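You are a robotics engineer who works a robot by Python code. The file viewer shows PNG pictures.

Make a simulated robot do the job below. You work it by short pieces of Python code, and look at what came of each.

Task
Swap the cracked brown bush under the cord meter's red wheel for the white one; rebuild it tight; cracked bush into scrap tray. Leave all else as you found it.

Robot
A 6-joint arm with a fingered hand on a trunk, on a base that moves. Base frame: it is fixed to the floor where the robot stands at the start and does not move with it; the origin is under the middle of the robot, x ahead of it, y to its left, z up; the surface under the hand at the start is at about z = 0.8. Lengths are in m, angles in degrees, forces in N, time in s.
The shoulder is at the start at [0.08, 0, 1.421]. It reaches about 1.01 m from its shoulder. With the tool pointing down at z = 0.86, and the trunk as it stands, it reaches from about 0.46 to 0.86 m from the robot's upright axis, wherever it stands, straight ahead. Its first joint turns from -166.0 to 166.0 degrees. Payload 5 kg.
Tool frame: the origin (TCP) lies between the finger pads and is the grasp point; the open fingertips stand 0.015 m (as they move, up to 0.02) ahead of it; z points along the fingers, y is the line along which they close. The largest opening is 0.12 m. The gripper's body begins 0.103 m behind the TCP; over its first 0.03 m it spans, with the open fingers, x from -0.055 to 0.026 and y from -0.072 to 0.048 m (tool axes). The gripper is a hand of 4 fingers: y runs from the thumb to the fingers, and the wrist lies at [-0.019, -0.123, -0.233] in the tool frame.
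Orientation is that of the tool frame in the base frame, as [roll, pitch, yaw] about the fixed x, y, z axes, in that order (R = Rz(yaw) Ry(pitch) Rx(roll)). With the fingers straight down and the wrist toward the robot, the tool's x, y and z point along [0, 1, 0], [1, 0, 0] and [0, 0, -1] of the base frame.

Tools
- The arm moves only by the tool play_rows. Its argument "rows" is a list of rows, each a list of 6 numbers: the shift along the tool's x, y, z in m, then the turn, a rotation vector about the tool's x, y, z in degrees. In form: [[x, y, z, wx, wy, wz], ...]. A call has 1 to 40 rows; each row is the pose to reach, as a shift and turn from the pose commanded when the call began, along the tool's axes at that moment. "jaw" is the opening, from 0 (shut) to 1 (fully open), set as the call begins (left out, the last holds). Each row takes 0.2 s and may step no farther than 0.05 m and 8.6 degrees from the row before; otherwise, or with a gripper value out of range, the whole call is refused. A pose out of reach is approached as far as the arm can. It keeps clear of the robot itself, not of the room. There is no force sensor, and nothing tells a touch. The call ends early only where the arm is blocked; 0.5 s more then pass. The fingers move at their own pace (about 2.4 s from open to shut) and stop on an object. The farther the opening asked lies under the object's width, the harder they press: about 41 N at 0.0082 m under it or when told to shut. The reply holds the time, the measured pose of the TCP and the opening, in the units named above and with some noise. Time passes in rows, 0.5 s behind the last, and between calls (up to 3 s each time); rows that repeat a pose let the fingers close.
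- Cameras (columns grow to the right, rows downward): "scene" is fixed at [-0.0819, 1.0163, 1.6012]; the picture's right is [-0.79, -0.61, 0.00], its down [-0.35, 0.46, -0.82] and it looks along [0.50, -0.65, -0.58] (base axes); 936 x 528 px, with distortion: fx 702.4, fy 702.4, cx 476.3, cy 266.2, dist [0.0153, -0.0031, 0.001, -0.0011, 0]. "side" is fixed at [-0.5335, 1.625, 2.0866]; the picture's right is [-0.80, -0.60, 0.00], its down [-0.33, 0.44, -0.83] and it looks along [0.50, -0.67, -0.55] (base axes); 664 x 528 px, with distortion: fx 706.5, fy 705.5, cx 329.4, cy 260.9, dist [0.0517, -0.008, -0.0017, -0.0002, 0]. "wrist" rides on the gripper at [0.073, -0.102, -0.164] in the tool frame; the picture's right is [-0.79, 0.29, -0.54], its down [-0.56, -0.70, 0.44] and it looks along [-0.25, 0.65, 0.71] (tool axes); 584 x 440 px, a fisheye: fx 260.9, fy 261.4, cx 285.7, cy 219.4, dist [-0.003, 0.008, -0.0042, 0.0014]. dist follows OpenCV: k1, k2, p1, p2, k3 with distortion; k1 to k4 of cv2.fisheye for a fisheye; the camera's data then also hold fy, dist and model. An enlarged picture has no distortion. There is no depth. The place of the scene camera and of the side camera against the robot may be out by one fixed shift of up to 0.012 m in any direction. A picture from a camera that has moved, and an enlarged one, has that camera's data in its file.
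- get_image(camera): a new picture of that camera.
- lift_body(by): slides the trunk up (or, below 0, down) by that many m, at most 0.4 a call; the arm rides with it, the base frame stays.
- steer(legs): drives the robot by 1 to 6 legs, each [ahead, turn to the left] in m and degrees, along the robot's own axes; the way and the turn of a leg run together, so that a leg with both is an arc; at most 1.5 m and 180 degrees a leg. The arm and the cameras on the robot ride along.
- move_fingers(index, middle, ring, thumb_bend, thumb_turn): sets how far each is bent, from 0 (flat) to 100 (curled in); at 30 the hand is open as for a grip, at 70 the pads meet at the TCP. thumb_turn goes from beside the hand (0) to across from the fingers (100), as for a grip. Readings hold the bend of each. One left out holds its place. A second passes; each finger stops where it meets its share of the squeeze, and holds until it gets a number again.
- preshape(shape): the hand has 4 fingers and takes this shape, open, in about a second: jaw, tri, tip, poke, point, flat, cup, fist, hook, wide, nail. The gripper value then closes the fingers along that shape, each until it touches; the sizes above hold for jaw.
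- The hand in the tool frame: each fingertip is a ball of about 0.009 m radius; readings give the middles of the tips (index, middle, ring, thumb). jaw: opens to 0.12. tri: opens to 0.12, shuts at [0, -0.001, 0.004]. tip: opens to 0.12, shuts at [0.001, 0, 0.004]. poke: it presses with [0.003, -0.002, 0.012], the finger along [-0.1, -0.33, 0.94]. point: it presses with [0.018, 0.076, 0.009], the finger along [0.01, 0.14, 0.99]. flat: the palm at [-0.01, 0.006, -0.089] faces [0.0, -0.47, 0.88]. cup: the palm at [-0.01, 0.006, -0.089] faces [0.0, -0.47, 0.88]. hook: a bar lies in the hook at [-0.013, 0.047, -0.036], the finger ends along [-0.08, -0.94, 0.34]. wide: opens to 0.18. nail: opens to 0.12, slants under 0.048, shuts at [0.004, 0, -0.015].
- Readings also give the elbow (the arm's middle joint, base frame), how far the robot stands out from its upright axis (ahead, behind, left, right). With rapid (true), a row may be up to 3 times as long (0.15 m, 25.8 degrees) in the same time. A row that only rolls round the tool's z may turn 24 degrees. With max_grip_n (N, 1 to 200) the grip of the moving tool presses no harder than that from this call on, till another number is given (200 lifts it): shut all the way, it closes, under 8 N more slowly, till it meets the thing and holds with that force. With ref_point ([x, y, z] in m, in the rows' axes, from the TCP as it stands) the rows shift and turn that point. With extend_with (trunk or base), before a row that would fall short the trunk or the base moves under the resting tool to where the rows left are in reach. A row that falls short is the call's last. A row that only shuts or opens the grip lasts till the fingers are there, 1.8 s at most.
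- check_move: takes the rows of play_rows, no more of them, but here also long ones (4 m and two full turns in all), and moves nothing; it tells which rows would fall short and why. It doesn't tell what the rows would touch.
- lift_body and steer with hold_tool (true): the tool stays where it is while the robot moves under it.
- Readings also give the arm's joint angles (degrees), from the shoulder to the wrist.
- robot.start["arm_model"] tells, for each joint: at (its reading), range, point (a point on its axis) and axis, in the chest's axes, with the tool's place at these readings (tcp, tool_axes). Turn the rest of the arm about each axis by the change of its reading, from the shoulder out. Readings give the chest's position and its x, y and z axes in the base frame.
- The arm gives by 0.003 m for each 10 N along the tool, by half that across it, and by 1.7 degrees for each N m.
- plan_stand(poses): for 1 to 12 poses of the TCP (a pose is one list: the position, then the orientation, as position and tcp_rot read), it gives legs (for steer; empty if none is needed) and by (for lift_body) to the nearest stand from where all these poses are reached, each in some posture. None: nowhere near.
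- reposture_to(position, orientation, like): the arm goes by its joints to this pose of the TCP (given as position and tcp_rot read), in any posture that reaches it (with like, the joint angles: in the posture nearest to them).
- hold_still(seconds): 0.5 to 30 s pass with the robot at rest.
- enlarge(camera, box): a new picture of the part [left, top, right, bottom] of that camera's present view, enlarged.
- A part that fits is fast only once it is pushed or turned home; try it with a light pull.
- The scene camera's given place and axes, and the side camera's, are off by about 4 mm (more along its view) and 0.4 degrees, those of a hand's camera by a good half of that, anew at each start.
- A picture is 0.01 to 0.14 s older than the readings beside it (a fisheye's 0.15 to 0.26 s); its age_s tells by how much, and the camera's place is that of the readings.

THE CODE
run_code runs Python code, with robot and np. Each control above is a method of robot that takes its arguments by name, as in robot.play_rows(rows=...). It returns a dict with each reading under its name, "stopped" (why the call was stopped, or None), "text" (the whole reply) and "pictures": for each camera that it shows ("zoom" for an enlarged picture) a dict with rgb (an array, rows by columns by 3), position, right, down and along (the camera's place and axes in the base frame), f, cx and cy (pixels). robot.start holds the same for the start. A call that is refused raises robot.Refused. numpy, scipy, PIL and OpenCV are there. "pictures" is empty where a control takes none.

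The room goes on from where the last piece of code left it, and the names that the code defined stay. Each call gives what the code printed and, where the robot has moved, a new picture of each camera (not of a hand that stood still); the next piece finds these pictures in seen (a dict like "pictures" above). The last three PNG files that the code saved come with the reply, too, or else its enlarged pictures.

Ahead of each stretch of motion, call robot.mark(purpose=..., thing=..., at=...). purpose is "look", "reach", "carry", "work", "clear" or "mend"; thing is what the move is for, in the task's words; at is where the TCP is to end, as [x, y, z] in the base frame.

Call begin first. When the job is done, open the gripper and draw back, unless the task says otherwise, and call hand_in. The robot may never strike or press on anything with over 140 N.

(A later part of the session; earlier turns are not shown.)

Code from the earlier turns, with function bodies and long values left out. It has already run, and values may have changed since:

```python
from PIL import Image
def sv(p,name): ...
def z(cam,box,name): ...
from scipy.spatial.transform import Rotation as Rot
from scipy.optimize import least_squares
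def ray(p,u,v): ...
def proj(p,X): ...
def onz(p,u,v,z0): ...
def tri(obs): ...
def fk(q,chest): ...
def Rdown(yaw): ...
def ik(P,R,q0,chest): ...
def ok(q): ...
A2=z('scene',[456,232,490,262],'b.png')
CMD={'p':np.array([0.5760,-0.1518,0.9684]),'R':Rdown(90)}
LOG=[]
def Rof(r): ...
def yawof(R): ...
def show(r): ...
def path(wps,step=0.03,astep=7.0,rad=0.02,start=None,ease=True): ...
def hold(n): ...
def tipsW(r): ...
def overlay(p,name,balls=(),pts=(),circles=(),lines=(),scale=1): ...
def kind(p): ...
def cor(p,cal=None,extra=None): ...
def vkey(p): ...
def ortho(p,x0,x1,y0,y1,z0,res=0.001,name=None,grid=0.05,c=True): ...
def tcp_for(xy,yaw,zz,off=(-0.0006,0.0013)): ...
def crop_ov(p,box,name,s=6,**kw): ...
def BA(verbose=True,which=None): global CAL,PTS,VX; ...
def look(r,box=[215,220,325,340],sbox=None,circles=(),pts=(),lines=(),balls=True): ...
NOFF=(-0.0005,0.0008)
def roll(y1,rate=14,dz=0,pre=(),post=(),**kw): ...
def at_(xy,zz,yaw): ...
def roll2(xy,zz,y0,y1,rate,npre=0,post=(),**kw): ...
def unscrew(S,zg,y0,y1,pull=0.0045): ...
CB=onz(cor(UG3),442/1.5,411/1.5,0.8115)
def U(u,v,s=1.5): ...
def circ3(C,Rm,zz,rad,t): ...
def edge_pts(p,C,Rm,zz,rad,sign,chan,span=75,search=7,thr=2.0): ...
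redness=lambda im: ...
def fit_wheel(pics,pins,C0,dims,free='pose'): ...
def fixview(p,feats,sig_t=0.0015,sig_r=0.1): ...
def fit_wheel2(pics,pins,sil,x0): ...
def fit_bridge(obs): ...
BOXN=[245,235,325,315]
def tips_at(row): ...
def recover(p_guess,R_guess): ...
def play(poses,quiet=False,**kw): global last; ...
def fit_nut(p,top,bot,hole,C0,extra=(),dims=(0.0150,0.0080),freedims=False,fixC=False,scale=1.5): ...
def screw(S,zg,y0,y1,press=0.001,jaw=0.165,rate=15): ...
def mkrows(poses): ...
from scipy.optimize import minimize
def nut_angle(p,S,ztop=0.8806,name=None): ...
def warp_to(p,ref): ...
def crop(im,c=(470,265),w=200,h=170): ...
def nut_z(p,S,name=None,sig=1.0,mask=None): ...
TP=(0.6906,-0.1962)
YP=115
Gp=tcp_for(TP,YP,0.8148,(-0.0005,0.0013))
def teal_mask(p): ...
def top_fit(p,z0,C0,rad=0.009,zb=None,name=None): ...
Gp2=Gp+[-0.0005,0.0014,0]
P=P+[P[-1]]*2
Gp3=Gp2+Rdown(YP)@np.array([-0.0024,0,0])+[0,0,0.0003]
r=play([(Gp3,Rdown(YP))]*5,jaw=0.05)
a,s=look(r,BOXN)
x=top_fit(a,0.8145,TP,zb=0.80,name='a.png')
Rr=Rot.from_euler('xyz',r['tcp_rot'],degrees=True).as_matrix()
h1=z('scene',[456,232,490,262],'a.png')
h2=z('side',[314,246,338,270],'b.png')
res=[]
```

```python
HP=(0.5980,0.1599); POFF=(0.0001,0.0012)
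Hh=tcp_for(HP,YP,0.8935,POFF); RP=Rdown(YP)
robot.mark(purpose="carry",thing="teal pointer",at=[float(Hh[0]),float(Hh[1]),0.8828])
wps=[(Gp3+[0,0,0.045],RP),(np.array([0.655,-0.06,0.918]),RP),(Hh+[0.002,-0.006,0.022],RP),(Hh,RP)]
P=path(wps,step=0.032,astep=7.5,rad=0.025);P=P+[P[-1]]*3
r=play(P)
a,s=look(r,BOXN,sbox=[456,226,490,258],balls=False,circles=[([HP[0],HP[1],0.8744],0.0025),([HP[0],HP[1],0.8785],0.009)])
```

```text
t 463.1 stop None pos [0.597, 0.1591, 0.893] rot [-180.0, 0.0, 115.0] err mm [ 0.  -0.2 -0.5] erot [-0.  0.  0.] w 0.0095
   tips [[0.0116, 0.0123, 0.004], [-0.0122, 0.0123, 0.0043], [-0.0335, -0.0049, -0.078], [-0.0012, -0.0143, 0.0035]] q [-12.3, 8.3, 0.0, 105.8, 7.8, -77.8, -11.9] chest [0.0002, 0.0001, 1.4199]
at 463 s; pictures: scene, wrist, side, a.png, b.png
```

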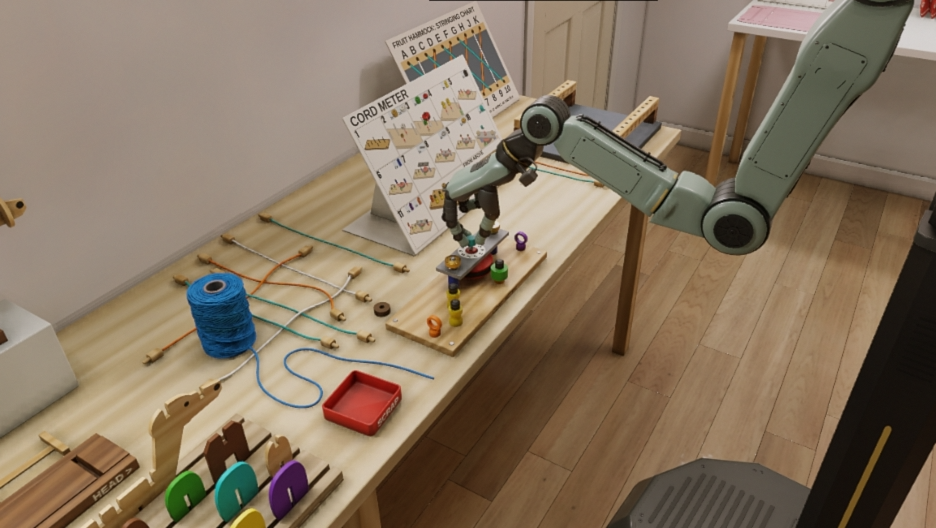

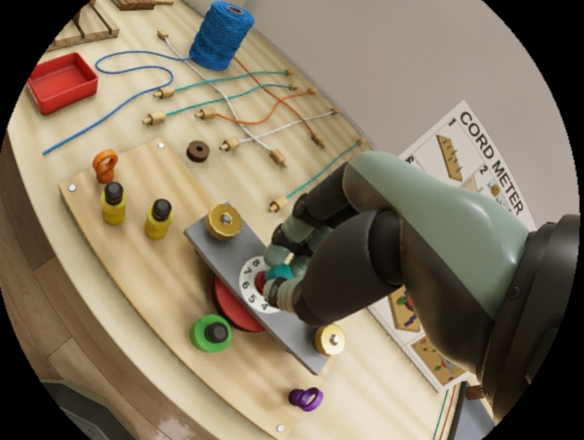

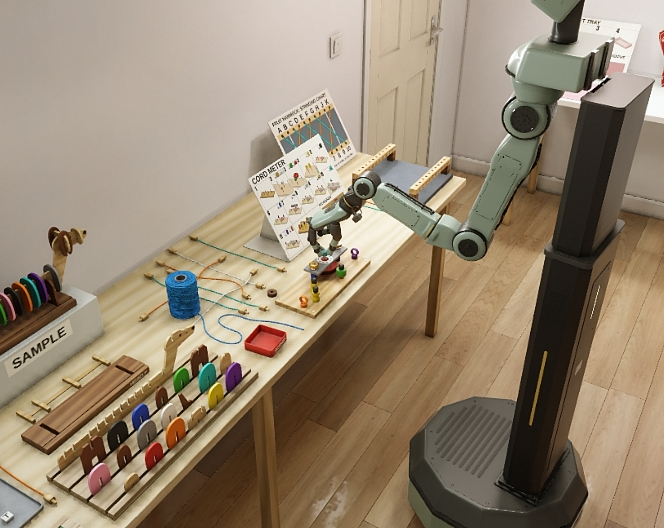

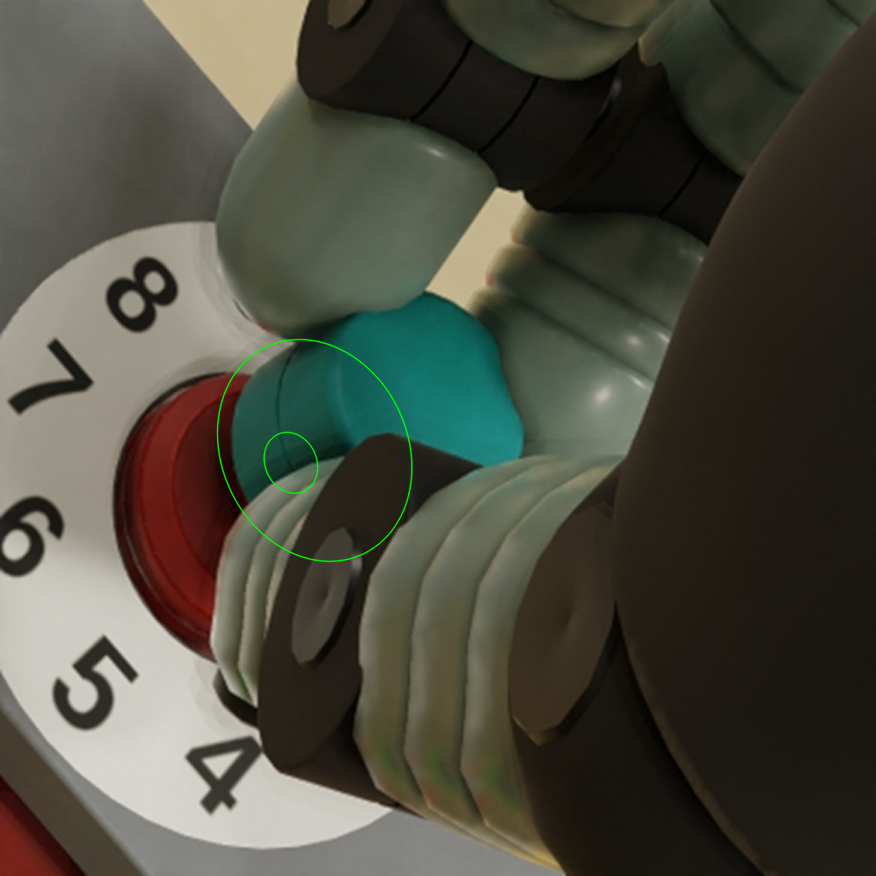

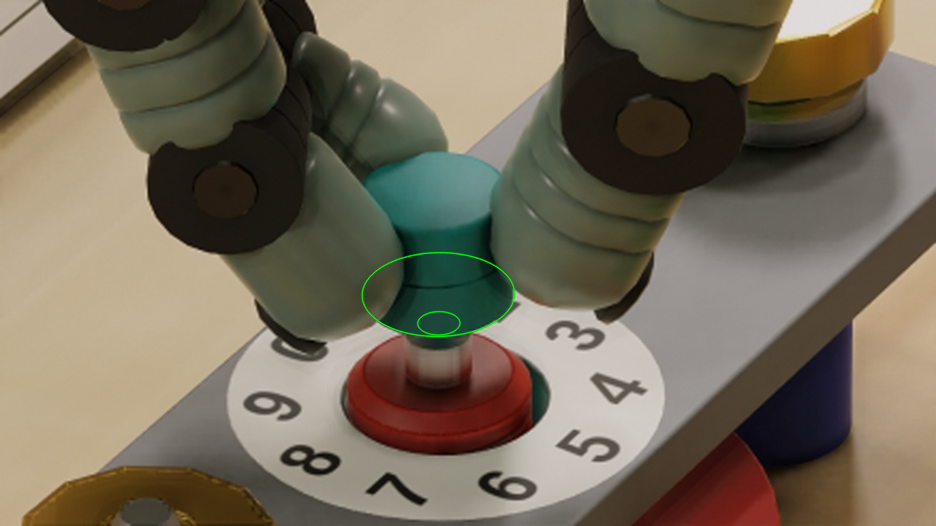

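```python
aH=a;sH=s
w1=z('wrist',[180,295,360,440],'a.png'); overlay(cor(w1),'a.png',pts=list(PTS.values()),scale=2)
w2=z('wrist',[255,250,305,295],'b.png'); overlay(cor(w2),'b.png',scale=1.5)
s3=z('scene',[462,232,482,256],'c.png'); overlay(cor(s3),'c.png',scale=1.5)
```

```text
at 463 s; pictures: a.png, b.png, c.png
```

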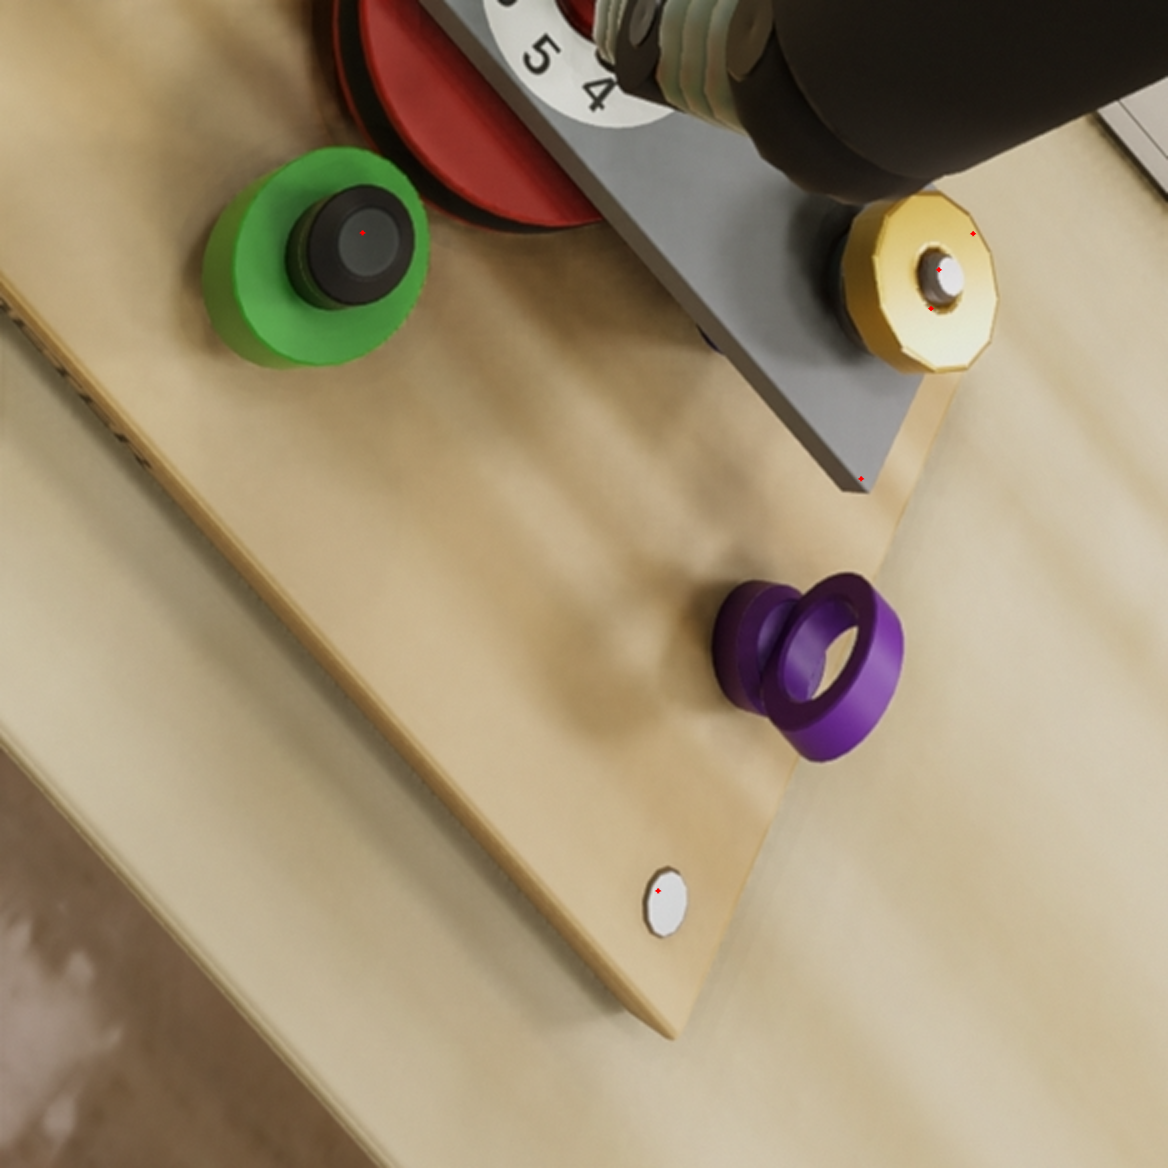

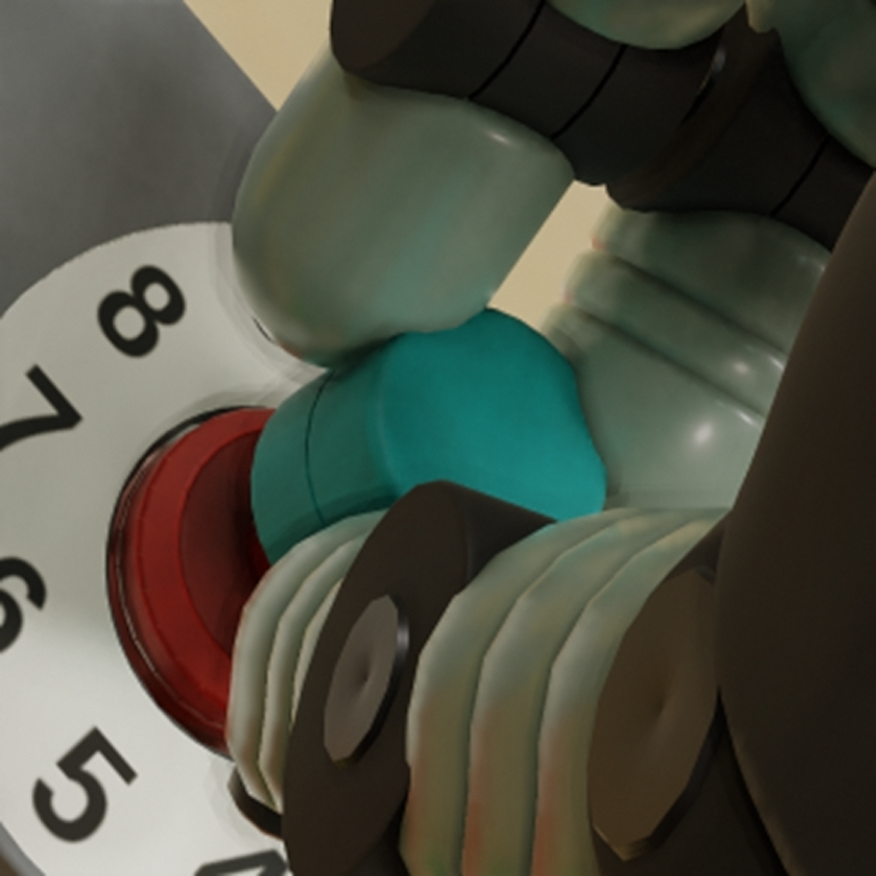

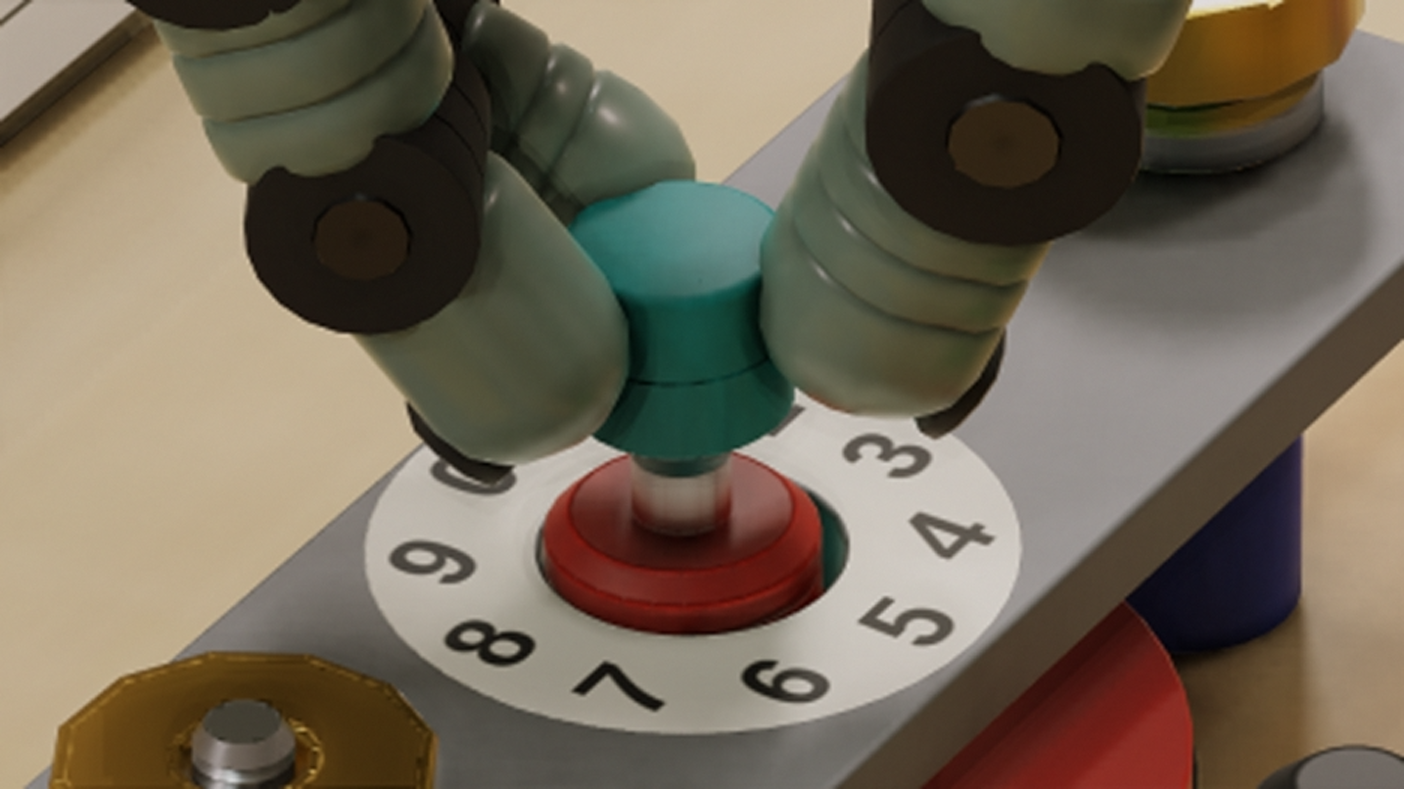

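```python
feats=[(w1,PTS['cap'],*U(369,241,2)),(w1,PTS['studR'],*U(949,275,2)),(w1,PTS['screwFR'],*U(667,902,2))]
w2f=fixview(w2,feats)
def fit_cyl(obs,C0,rad=0.009,H=0.0145):
    t=np.linspace(0,2*np.pi,360)
    def circs(x):
        Rm=Rot.from_rotvec([x[3],x[4],0]).as_matrix();E=np.c_[np.cos(t),np.sin(t),0*t]
        return {k:x[:3]+(rr*E+[0,0,h])@Rm.T for k,(h,rr) in dict(b=(0.0003,rad),t=(H-0.0005,rad-0.0002),m=(0.0060,rad)).items()}
    def f(x):
        c=circs(x);res=[]
        for p,k,pts in obs:
            P=proj(cor(p),c[k]);sc_=p['f']/np.linalg.norm(x[:3]-p['position'])/1000
            for uv in pts: res.append(np.sqrt(((P-U(*uv))**2).sum(1).min())/sc_)
        return np.r_[res,x[3:5]*0.5]
    s_=least_squares(f,np.r_[C0,0,0],x_scale=0.001,diff_step=1e-5)
    b=minimize(lambda y:(f(s_.x+y*[1e-3,1e-3,1e-3,0.05,0.05])**2).sum(),np.zeros(5),method='Nelder-Mead',options=dict(initial_simplex=np.r_[np.zeros((1,5)),np.eye(5)*0.4],maxiter=2000))
    x=s_.x+b.x*[1e-3,1e-3,1e-3,0.05,0.05]
    print('bottom',np.round(x[:3],4),'off mm',np.round((x[:2]-HP)*1000,2),'tilt',np.round(np.degrees(x[3:]),1),'rms mm',np.round(np.sqrt(np.mean(f(x)**2)),3))
    return x,list(circs(x).values())
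obs=[(w2f,'b',[(252,470),(256,520),(268,560),(262,432)]),(w2f,'t',[(490,309),(530,327),(604,475),(600,510)]),
     (s3,'b',[(597,439),(635,453),(680,458),(730,452),(775,432),(793,405)]),(s3,'t',[(660,183),(700,182),(745,193),(772,210),(575,222)])]
x,L=fit_cyl(obs,np.array([HP[0],HP[1],0.8785]))
overlay(cor(w2f),'a.png',lines=L,circles=[([HP[0],HP[1],0.8648],0.011)],scale=1.5);overlay(cor(s3),'b.png',lines=L,circles=[([HP[0],HP[1],0.8648],0.011)],scale=1.5)
```

```text
view fix mm [ 0.35  1.27 -1.6 ] deg [ 0.05  0.   -0.04] rms 0.2903856664406907
bottom [0.5979 0.1601 0.8787] off mm [-0.14  0.2 ] tilt [-1.9 -1. ] rms mm 0.142
at 463 s; pictures: a.png, b.png
```

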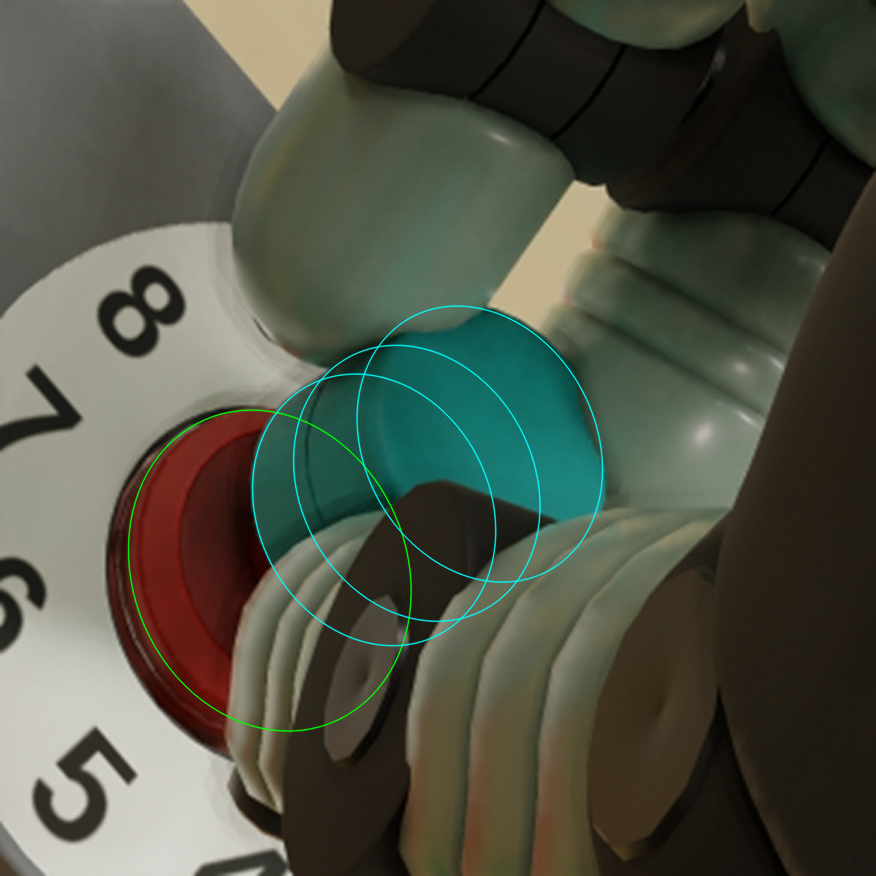

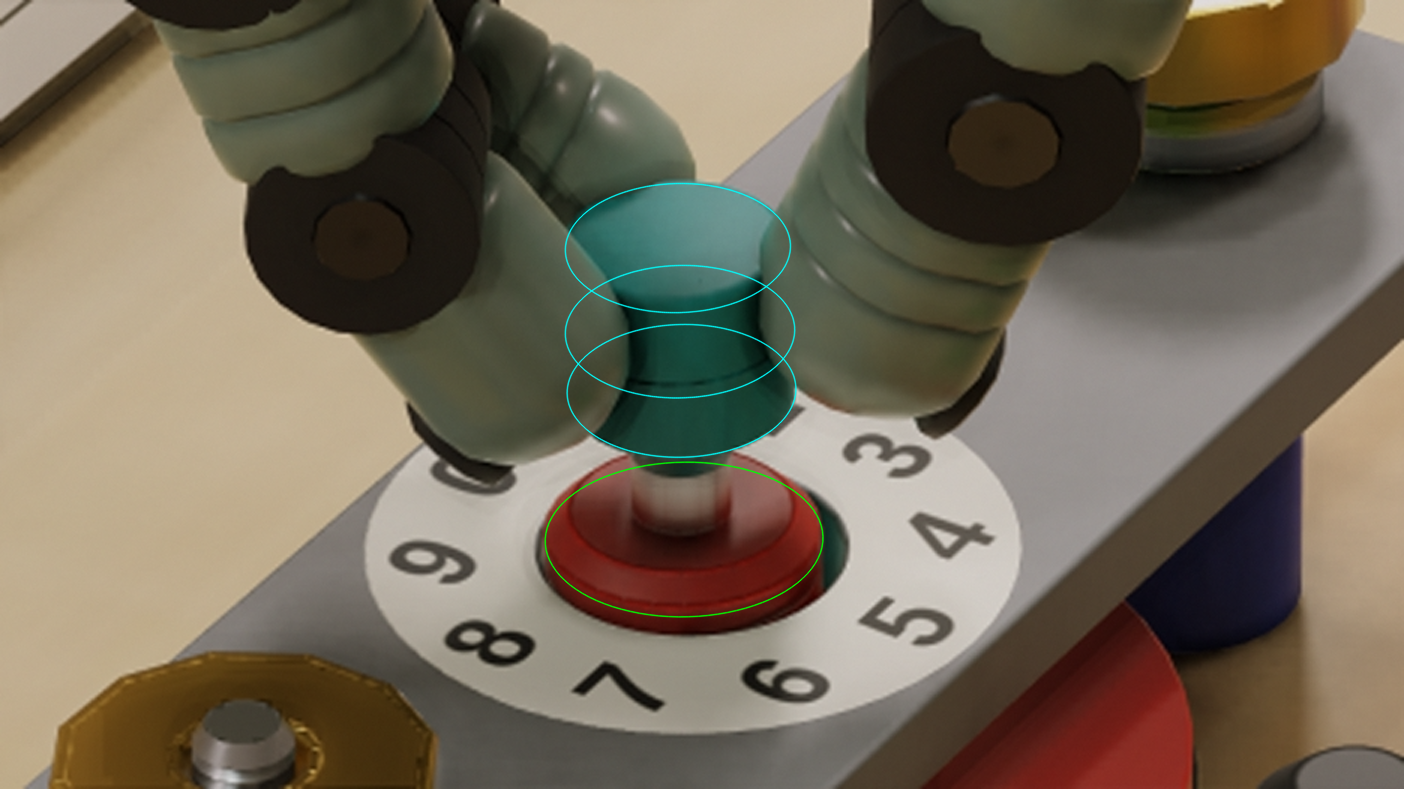

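```python
Hc=Hh+[0.0001,-0.0002,0]
def hz(zz): return (np.array([Hc[0],Hc[1],zz]),RP)
robot.mark(purpose="work",thing="teal pointer",at=[float(Hc[0]),float(Hc[1]),0.8828])
r=play([hz(v) for v in (0.892,0.8895,0.887,0.8845,0.882,0.880,0.879,0.879)])
a=z('wrist',BOXN,'a.png');overlay(cor(a),'a.png',scale=1.5)
s=z('scene',[456,232,490,262],'b.png')
Image.fromarray(np.vstack([A2['rgb'][100:460],s['rgb'][100:460]])).save('b.png')
```

```text
t 465.1 stop None pos [0.5967, 0.1598, 0.882] rot [179.8, 0.0, 115.0] err mm [-0.4  0.7  3. ] erot [ 0.1 -0.2 -0. ] w 0.0088
   tips [[0.0122, 0.0111, 0.0034], [-0.0119, 0.0113, 0.0043], [-0.0335, -0.0049, -0.078], [-0.0001, -0.014, 0.0034]] q [-12.2, 7.8, 0.0, 104.3, 7.9, -75.8, -12.2] chest [-0.0001, -0.0003, 1.4201]
at 465 s; pictures: scene, wrist, side, a.png, b.png
```

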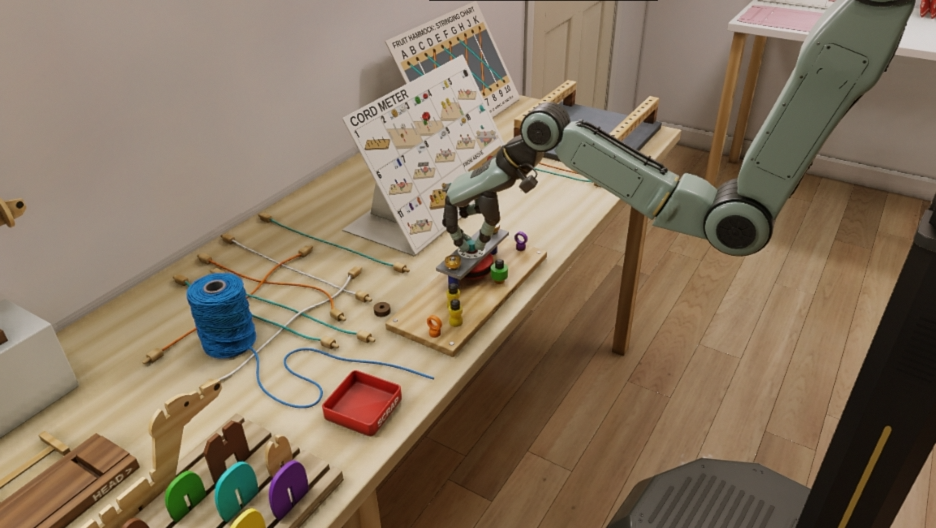

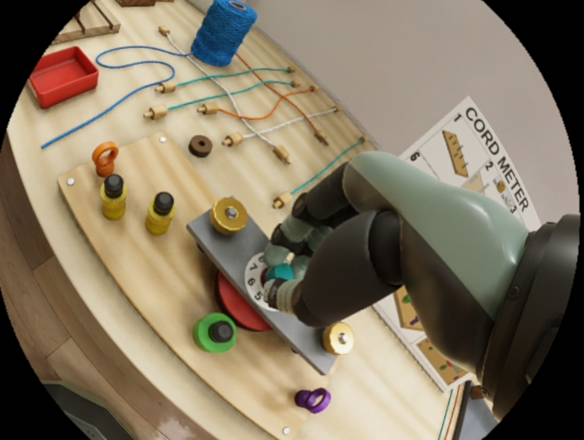

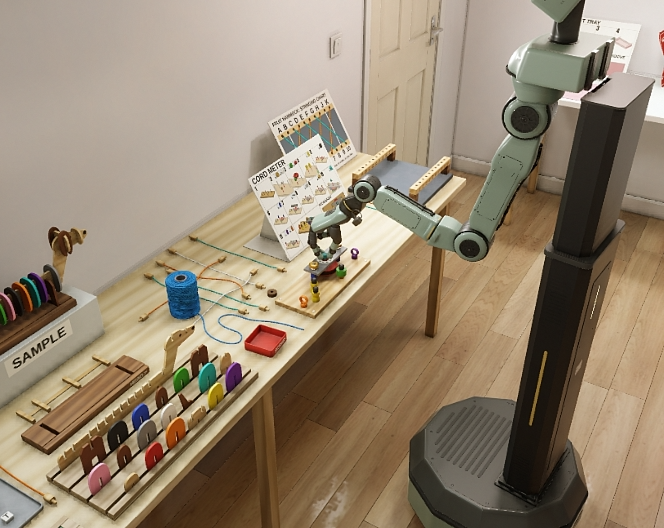

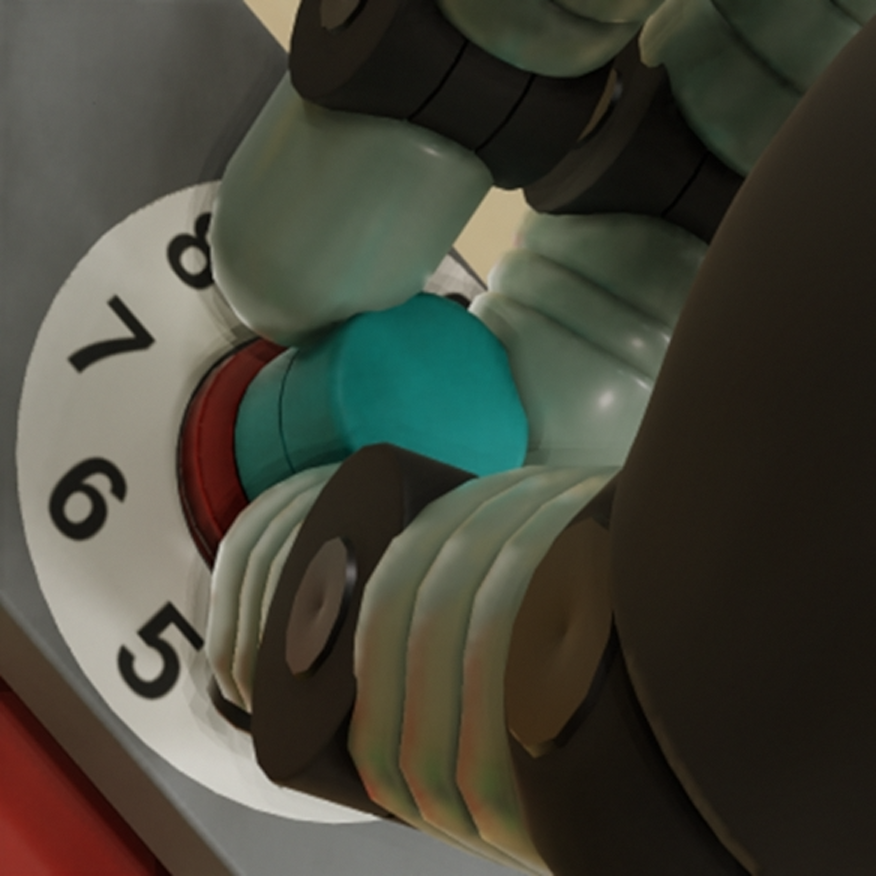

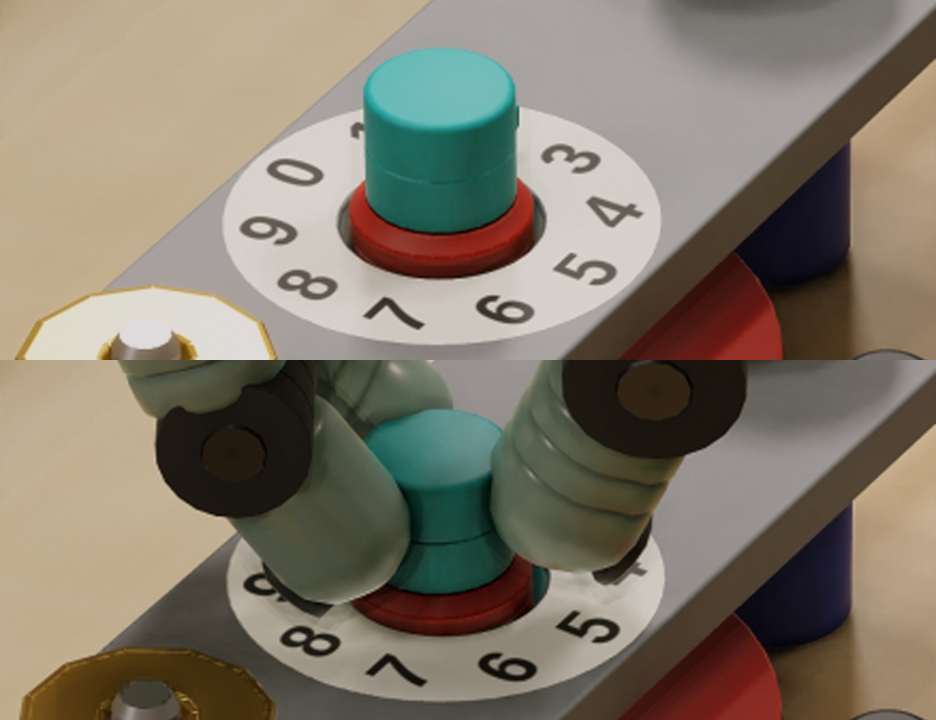

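```python
sPress=s
r=play([hz(v) for v in (0.881,0.883,0.8843,0.8843,0.8843)])
s=z('scene',[456,232,490,262],'b.png'); sPull=s
Image.fromarray(np.vstack([sPress['rgb'][100:460],s['rgb'][100:460]])).save('b.png')
```

```text
t 466.6 stop None pos [0.596, 0.1584, 0.8846] rot [180.0, 0.0, 115.0] err mm [-1.1 -0.7  0.3] erot [0. 0. 0.] w 0.0081
   tips [[0.0112, 0.0121, 0.0048], [-0.0123, 0.0121, 0.0042], [-0.0335, -0.0049, -0.078], [-0.0001, -0.014, 0.0034]] q [-12.2, 7.9, 0.0, 104.7, 7.9, -76.4, -12.2] chest [0.0007, 0.0008, 1.4217]
at 467 s; pictures: scene, wrist, side, b.png
```

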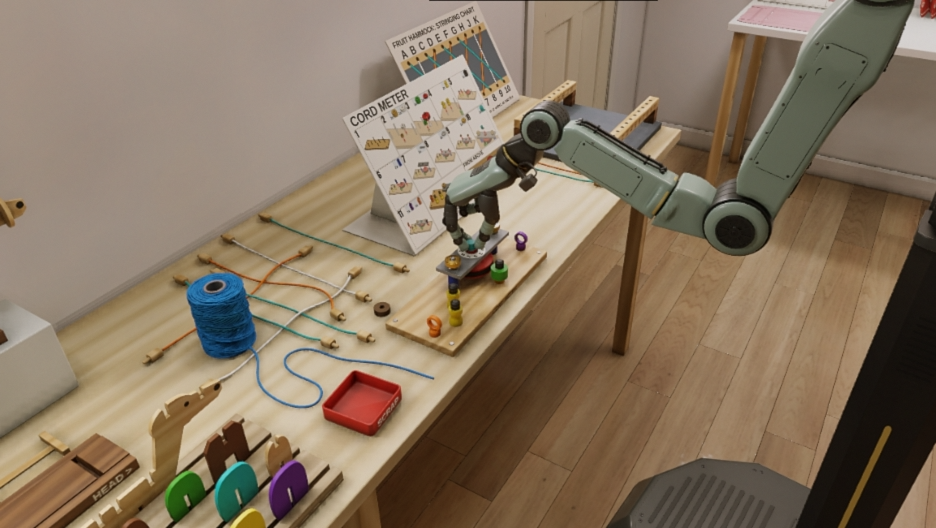

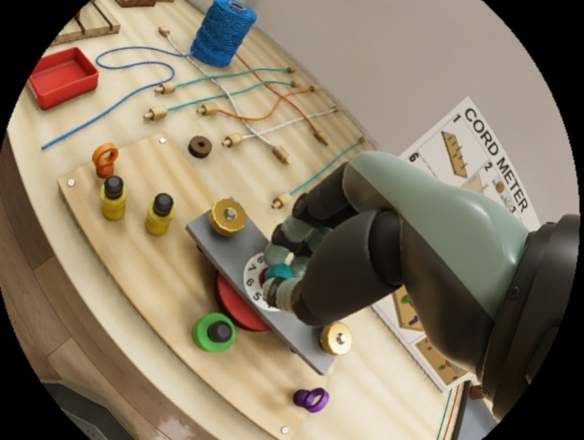

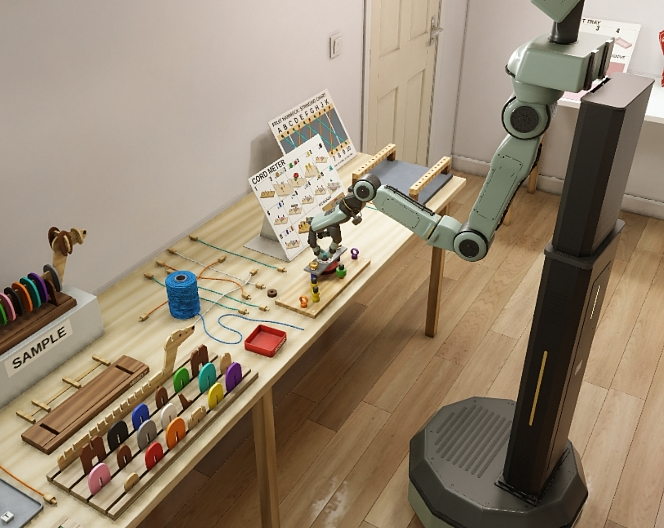

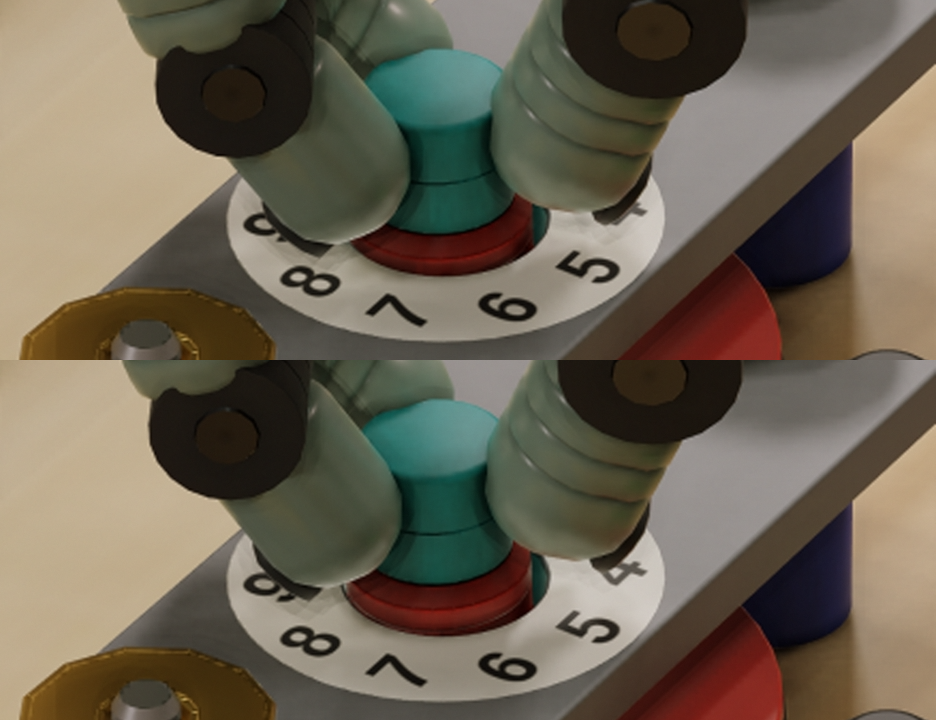

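```python
r=play([hz(v) for v in (0.8855,0.8863,0.8863,0.8863)])
s=z('scene',[456,232,490,262],'b.png'); sPull2=s
Image.fromarray(np.vstack([sPull['rgb'][100:460],s['rgb'][100:460]])).save('b.png')
```

```text
t 467.5 stop None pos [0.5978, 0.1587, 0.8868] rot [180.0, 0.0, 115.0] err mm [ 0.7 -0.4  0.5] erot [0. 0. 0.] w 0.008
   tips [[0.0112, 0.0121, 0.0048], [-0.0122, 0.0117, 0.004], [-0.0335, -0.0049, -0.078], [-0.0001, -0.014, 0.0034]] q [-12.1, 8.0, 0.0, 104.9, 8.0, -76.7, -12.2] chest [0.0006, 0.0008, 1.4217]
at 468 s; pictures: scene, wrist, side, b.png
```

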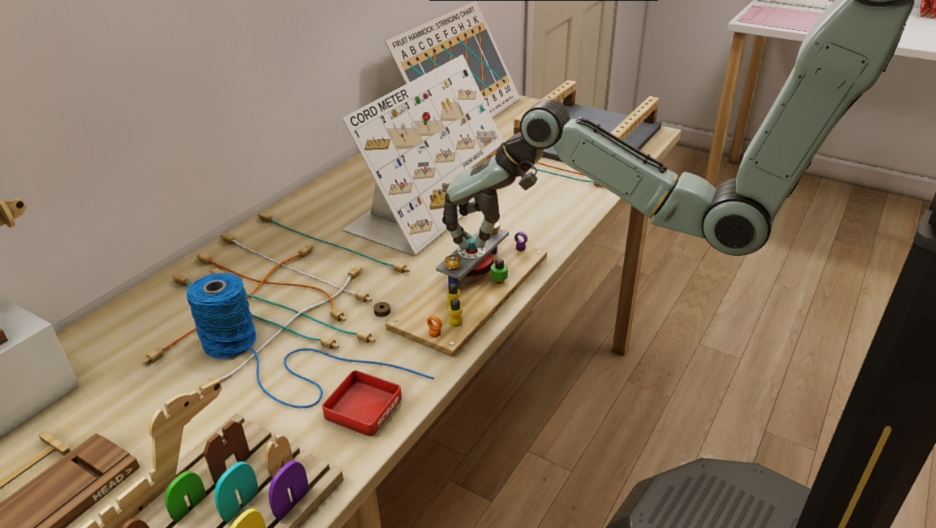

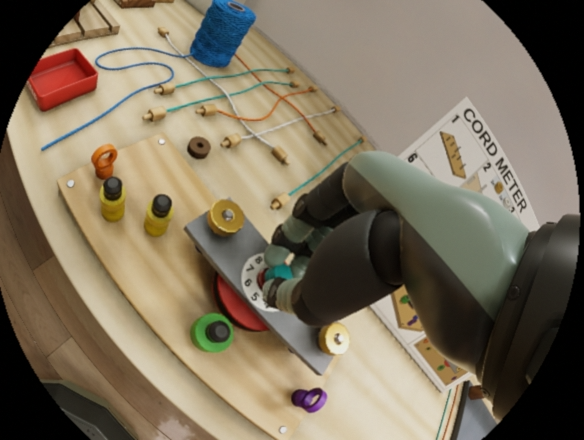

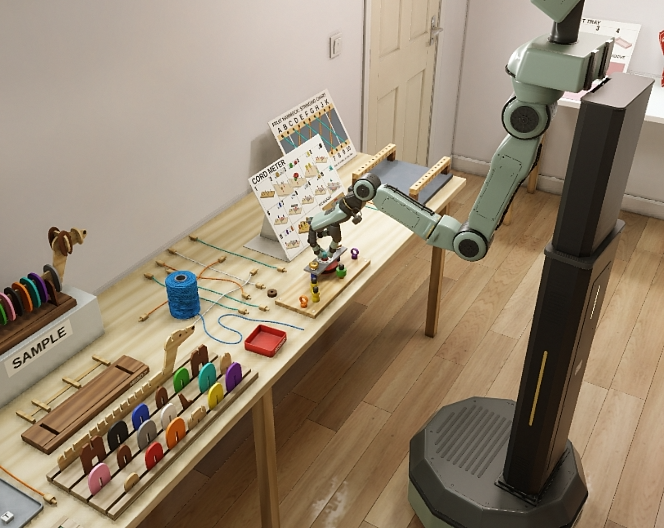

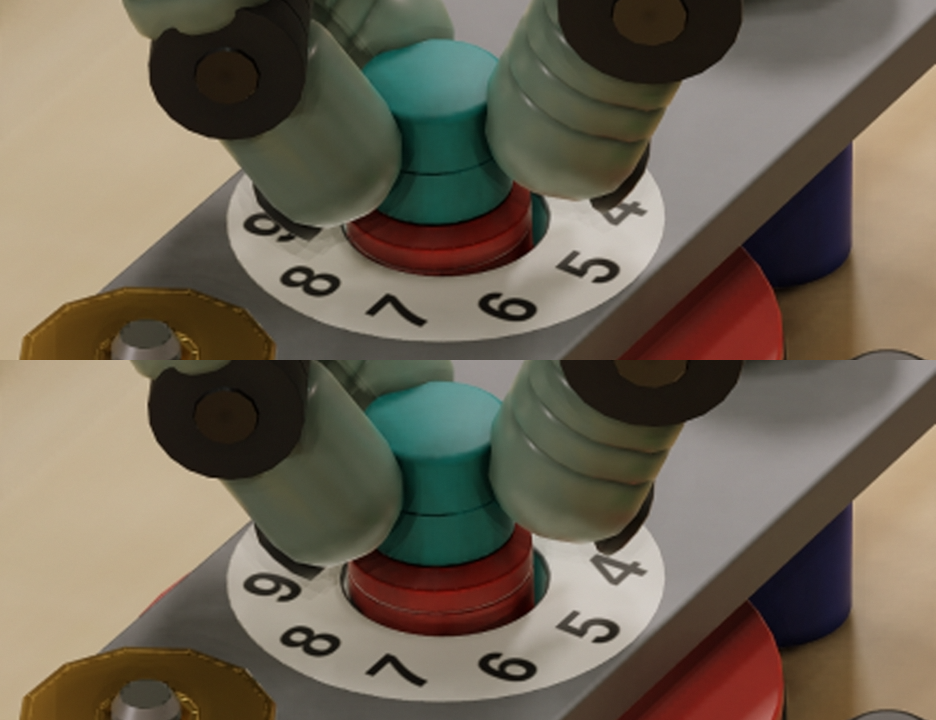

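```python
print(CB)
b1=z('scene',[350,285,420,335],'a.png'); overlay(cor(b1),'a.png',circles=[([CB[0],CB[1],0.8115],0.015),([CB[0],CB[1],0.80],0.015)])
b2=z('wrist',[140,95,260,215],'b.png'); overlay(cor(b2),'b.png',circles=[([CB[0],CB[1],0.8115],0.015),([CB[0],CB[1],0.80],0.015)],pts=list(PTS.values()),scale=1.5)
b3=z('scene',[300,355,430,445],'c.png')
```

```text
[0.6653 0.3384 0.8115]
at 468 s; pictures: a.png, b.png, c.png
```

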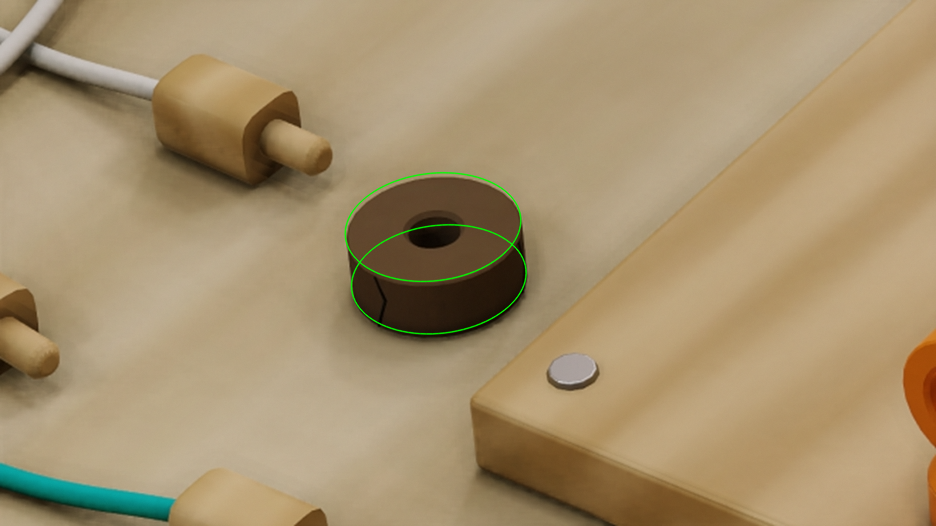

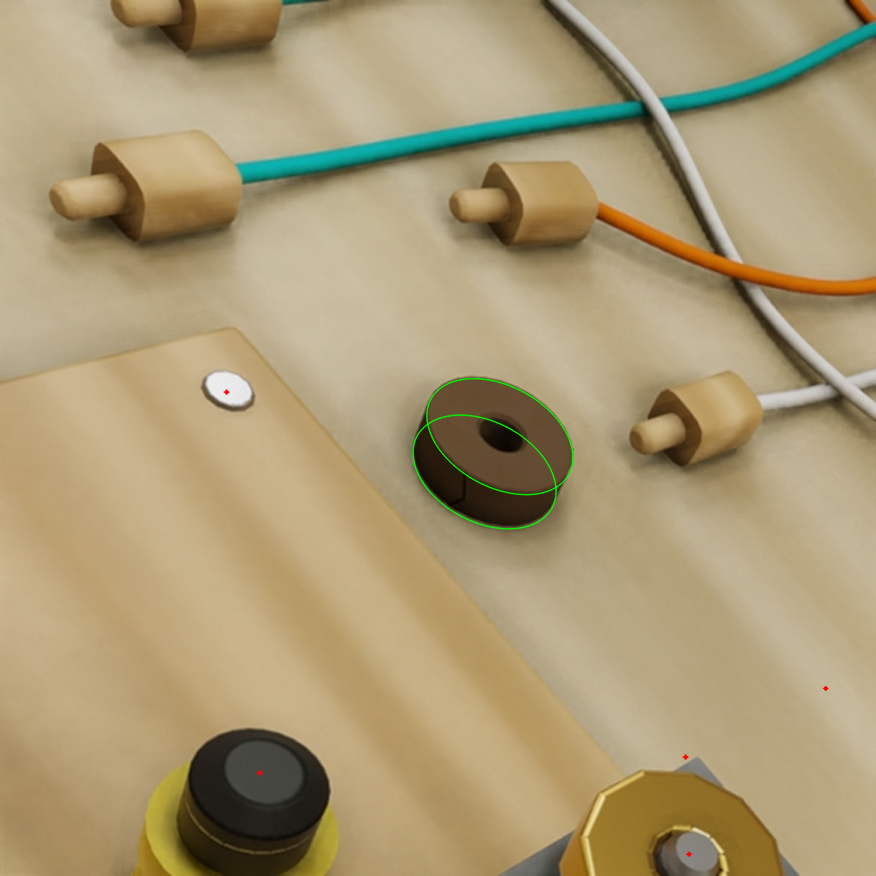

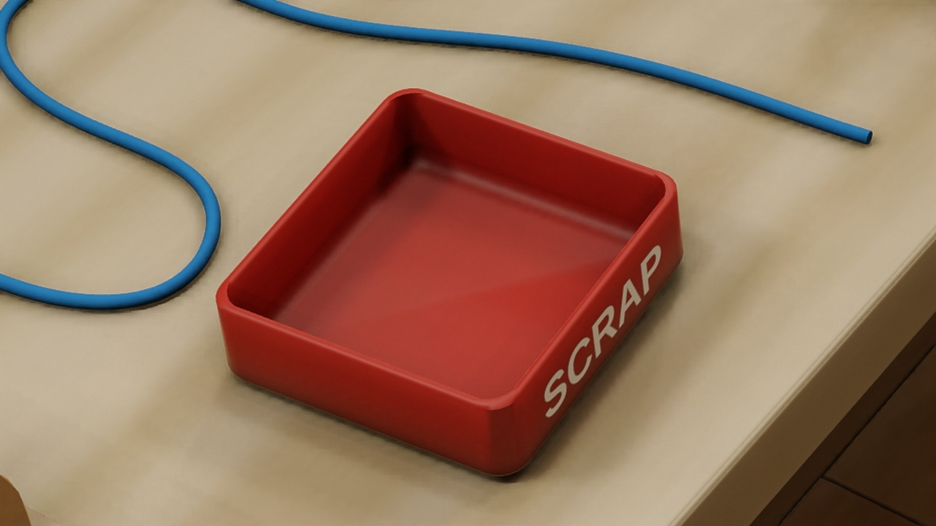

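```python
b4=z('wrist',[15,35,115,125],'a.png')
q=cor(b3)
edges={'AB':[(440,96),(655,169)],'BC':[(668,200),(525,388)],'CD':[(470,405),(235,315)],'DA':[(228,278),(380,108)]}
bot=[(250,383),(475,470)]
def tray(x,zz,ins=0):
    c,s_=np.cos(x[2]),np.sin(x[2]);E=np.array([[1,-1],[-1,-1],[-1,1],[1,1],[1,-1]])*(x[3:5]-ins)
    return np.c_[x[0]+E[:,0]*c-E[:,1]*s_,x[1]+E[:,0]*s_+E[:,1]*c,np.full(5,zz)]
def dl(P,a_,b_): e=b_-a_;return (e[0]*(P[1]-a_[1])-e[1]*(P[0]-a_[0]))/np.linalg.norm(e)
def f(x):
    T=proj(q,tray(x,x[5]));B=proj(q,tray(x,0.8));res=[]
    for i,k in enumerate(edges):
        res+=[dl(np.array(P_,float),T[i],T[i+1]) for P_ in edges[k]]
    res+=[dl(np.array(P_,float),B[2],B[3]) for P_ in bot]
    return res
s_=least_squares(f,[0.525,0.527,0.2,0.045,0.045,0.826],x_scale=[1e-3,1e-3,0.02,1e-3,1e-3,1e-3]);TR=s_.x;print(TR,np.degrees(TR[2]),np.round(s_.fun,1))
overlay(q,'b.png',lines=[tray(TR,TR[5]),tray(TR,0.8),tray(TR,TR[5],0.0035)])
overlay(cor(b4),'a.png',lines=[tray(TR,TR[5]),tray(TR,0.8)],scale=1.5)
GB=tcp_for(CB[:2],175,0.815,NOFF)
for yw in (140,150,160,175):
    for zz in (0.818,0.87):
        p0,R0=CMD['p'],CMD['R']
        print(yw,zz,robot.check_move(rows=mkrows([at_((0.62,0.25),0.92,150),(GB+[0,0,0.06],Rdown(175)),(GB,Rdown(175)),(GB+[0,0,0.07],Rdown(175)),at_(TR[:2],0.88,yw),at_(TR[:2],zz,yw)]))['text'][:120])
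```

```text
[0.5246 0.5273 0.2098 0.0445 0.0451 0.8246] 12.019230979890532 [ 0.6 -0.6  1.4 -1.3 -0.7  0.8 -0.8  0.8  0.4 -0.4]
140 0.818 every row is in reach
fingertips at the last pose, as now bent (base frame): [[0.524, 0.544, 0.813], [0.541, 0.528, 0.81
140 0.87 every row is in reach
fingertips at the last pose, as now bent (base frame): [[0.524, 0.544, 0.865], [0.541, 0.528, 0.86
150 0.818 every row is in reach
fingertips at the last pose, as now bent (base frame): [[0.521, 0.543, 0.813], [0.54, 0.531, 0.814
150 0.87 every row is in reach
fingertips at the last pose, as now bent (base frame): [[0.521, 0.543, 0.865], [0.54, 0.531, 0.866
160 0.818 every row is in reach
fingertips at the last pose, as now bent (base frame): [[0.518, 0.542, 0.813], [0.54, 0.534, 0.814
160 0.87 every row is in reach
fingertips at the last pose, as now bent (base frame): [[0.518, 0.542, 0.865], [0.54, 0.534, 0.866
175 0.818 every row is in reach
fingertips at the last pose, as now bent (base frame): [[0.515, 0.54, 0.813], [0.537, 0.537, 0.814
175 0.87 every row is in reach
fingertips at the last pose, as now bent (base frame): [[0.515, 0.54, 0.865], [0.537, 0.537, 0.866
at 468 s; pictures: scene, wrist, side, b.png, a.png
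```

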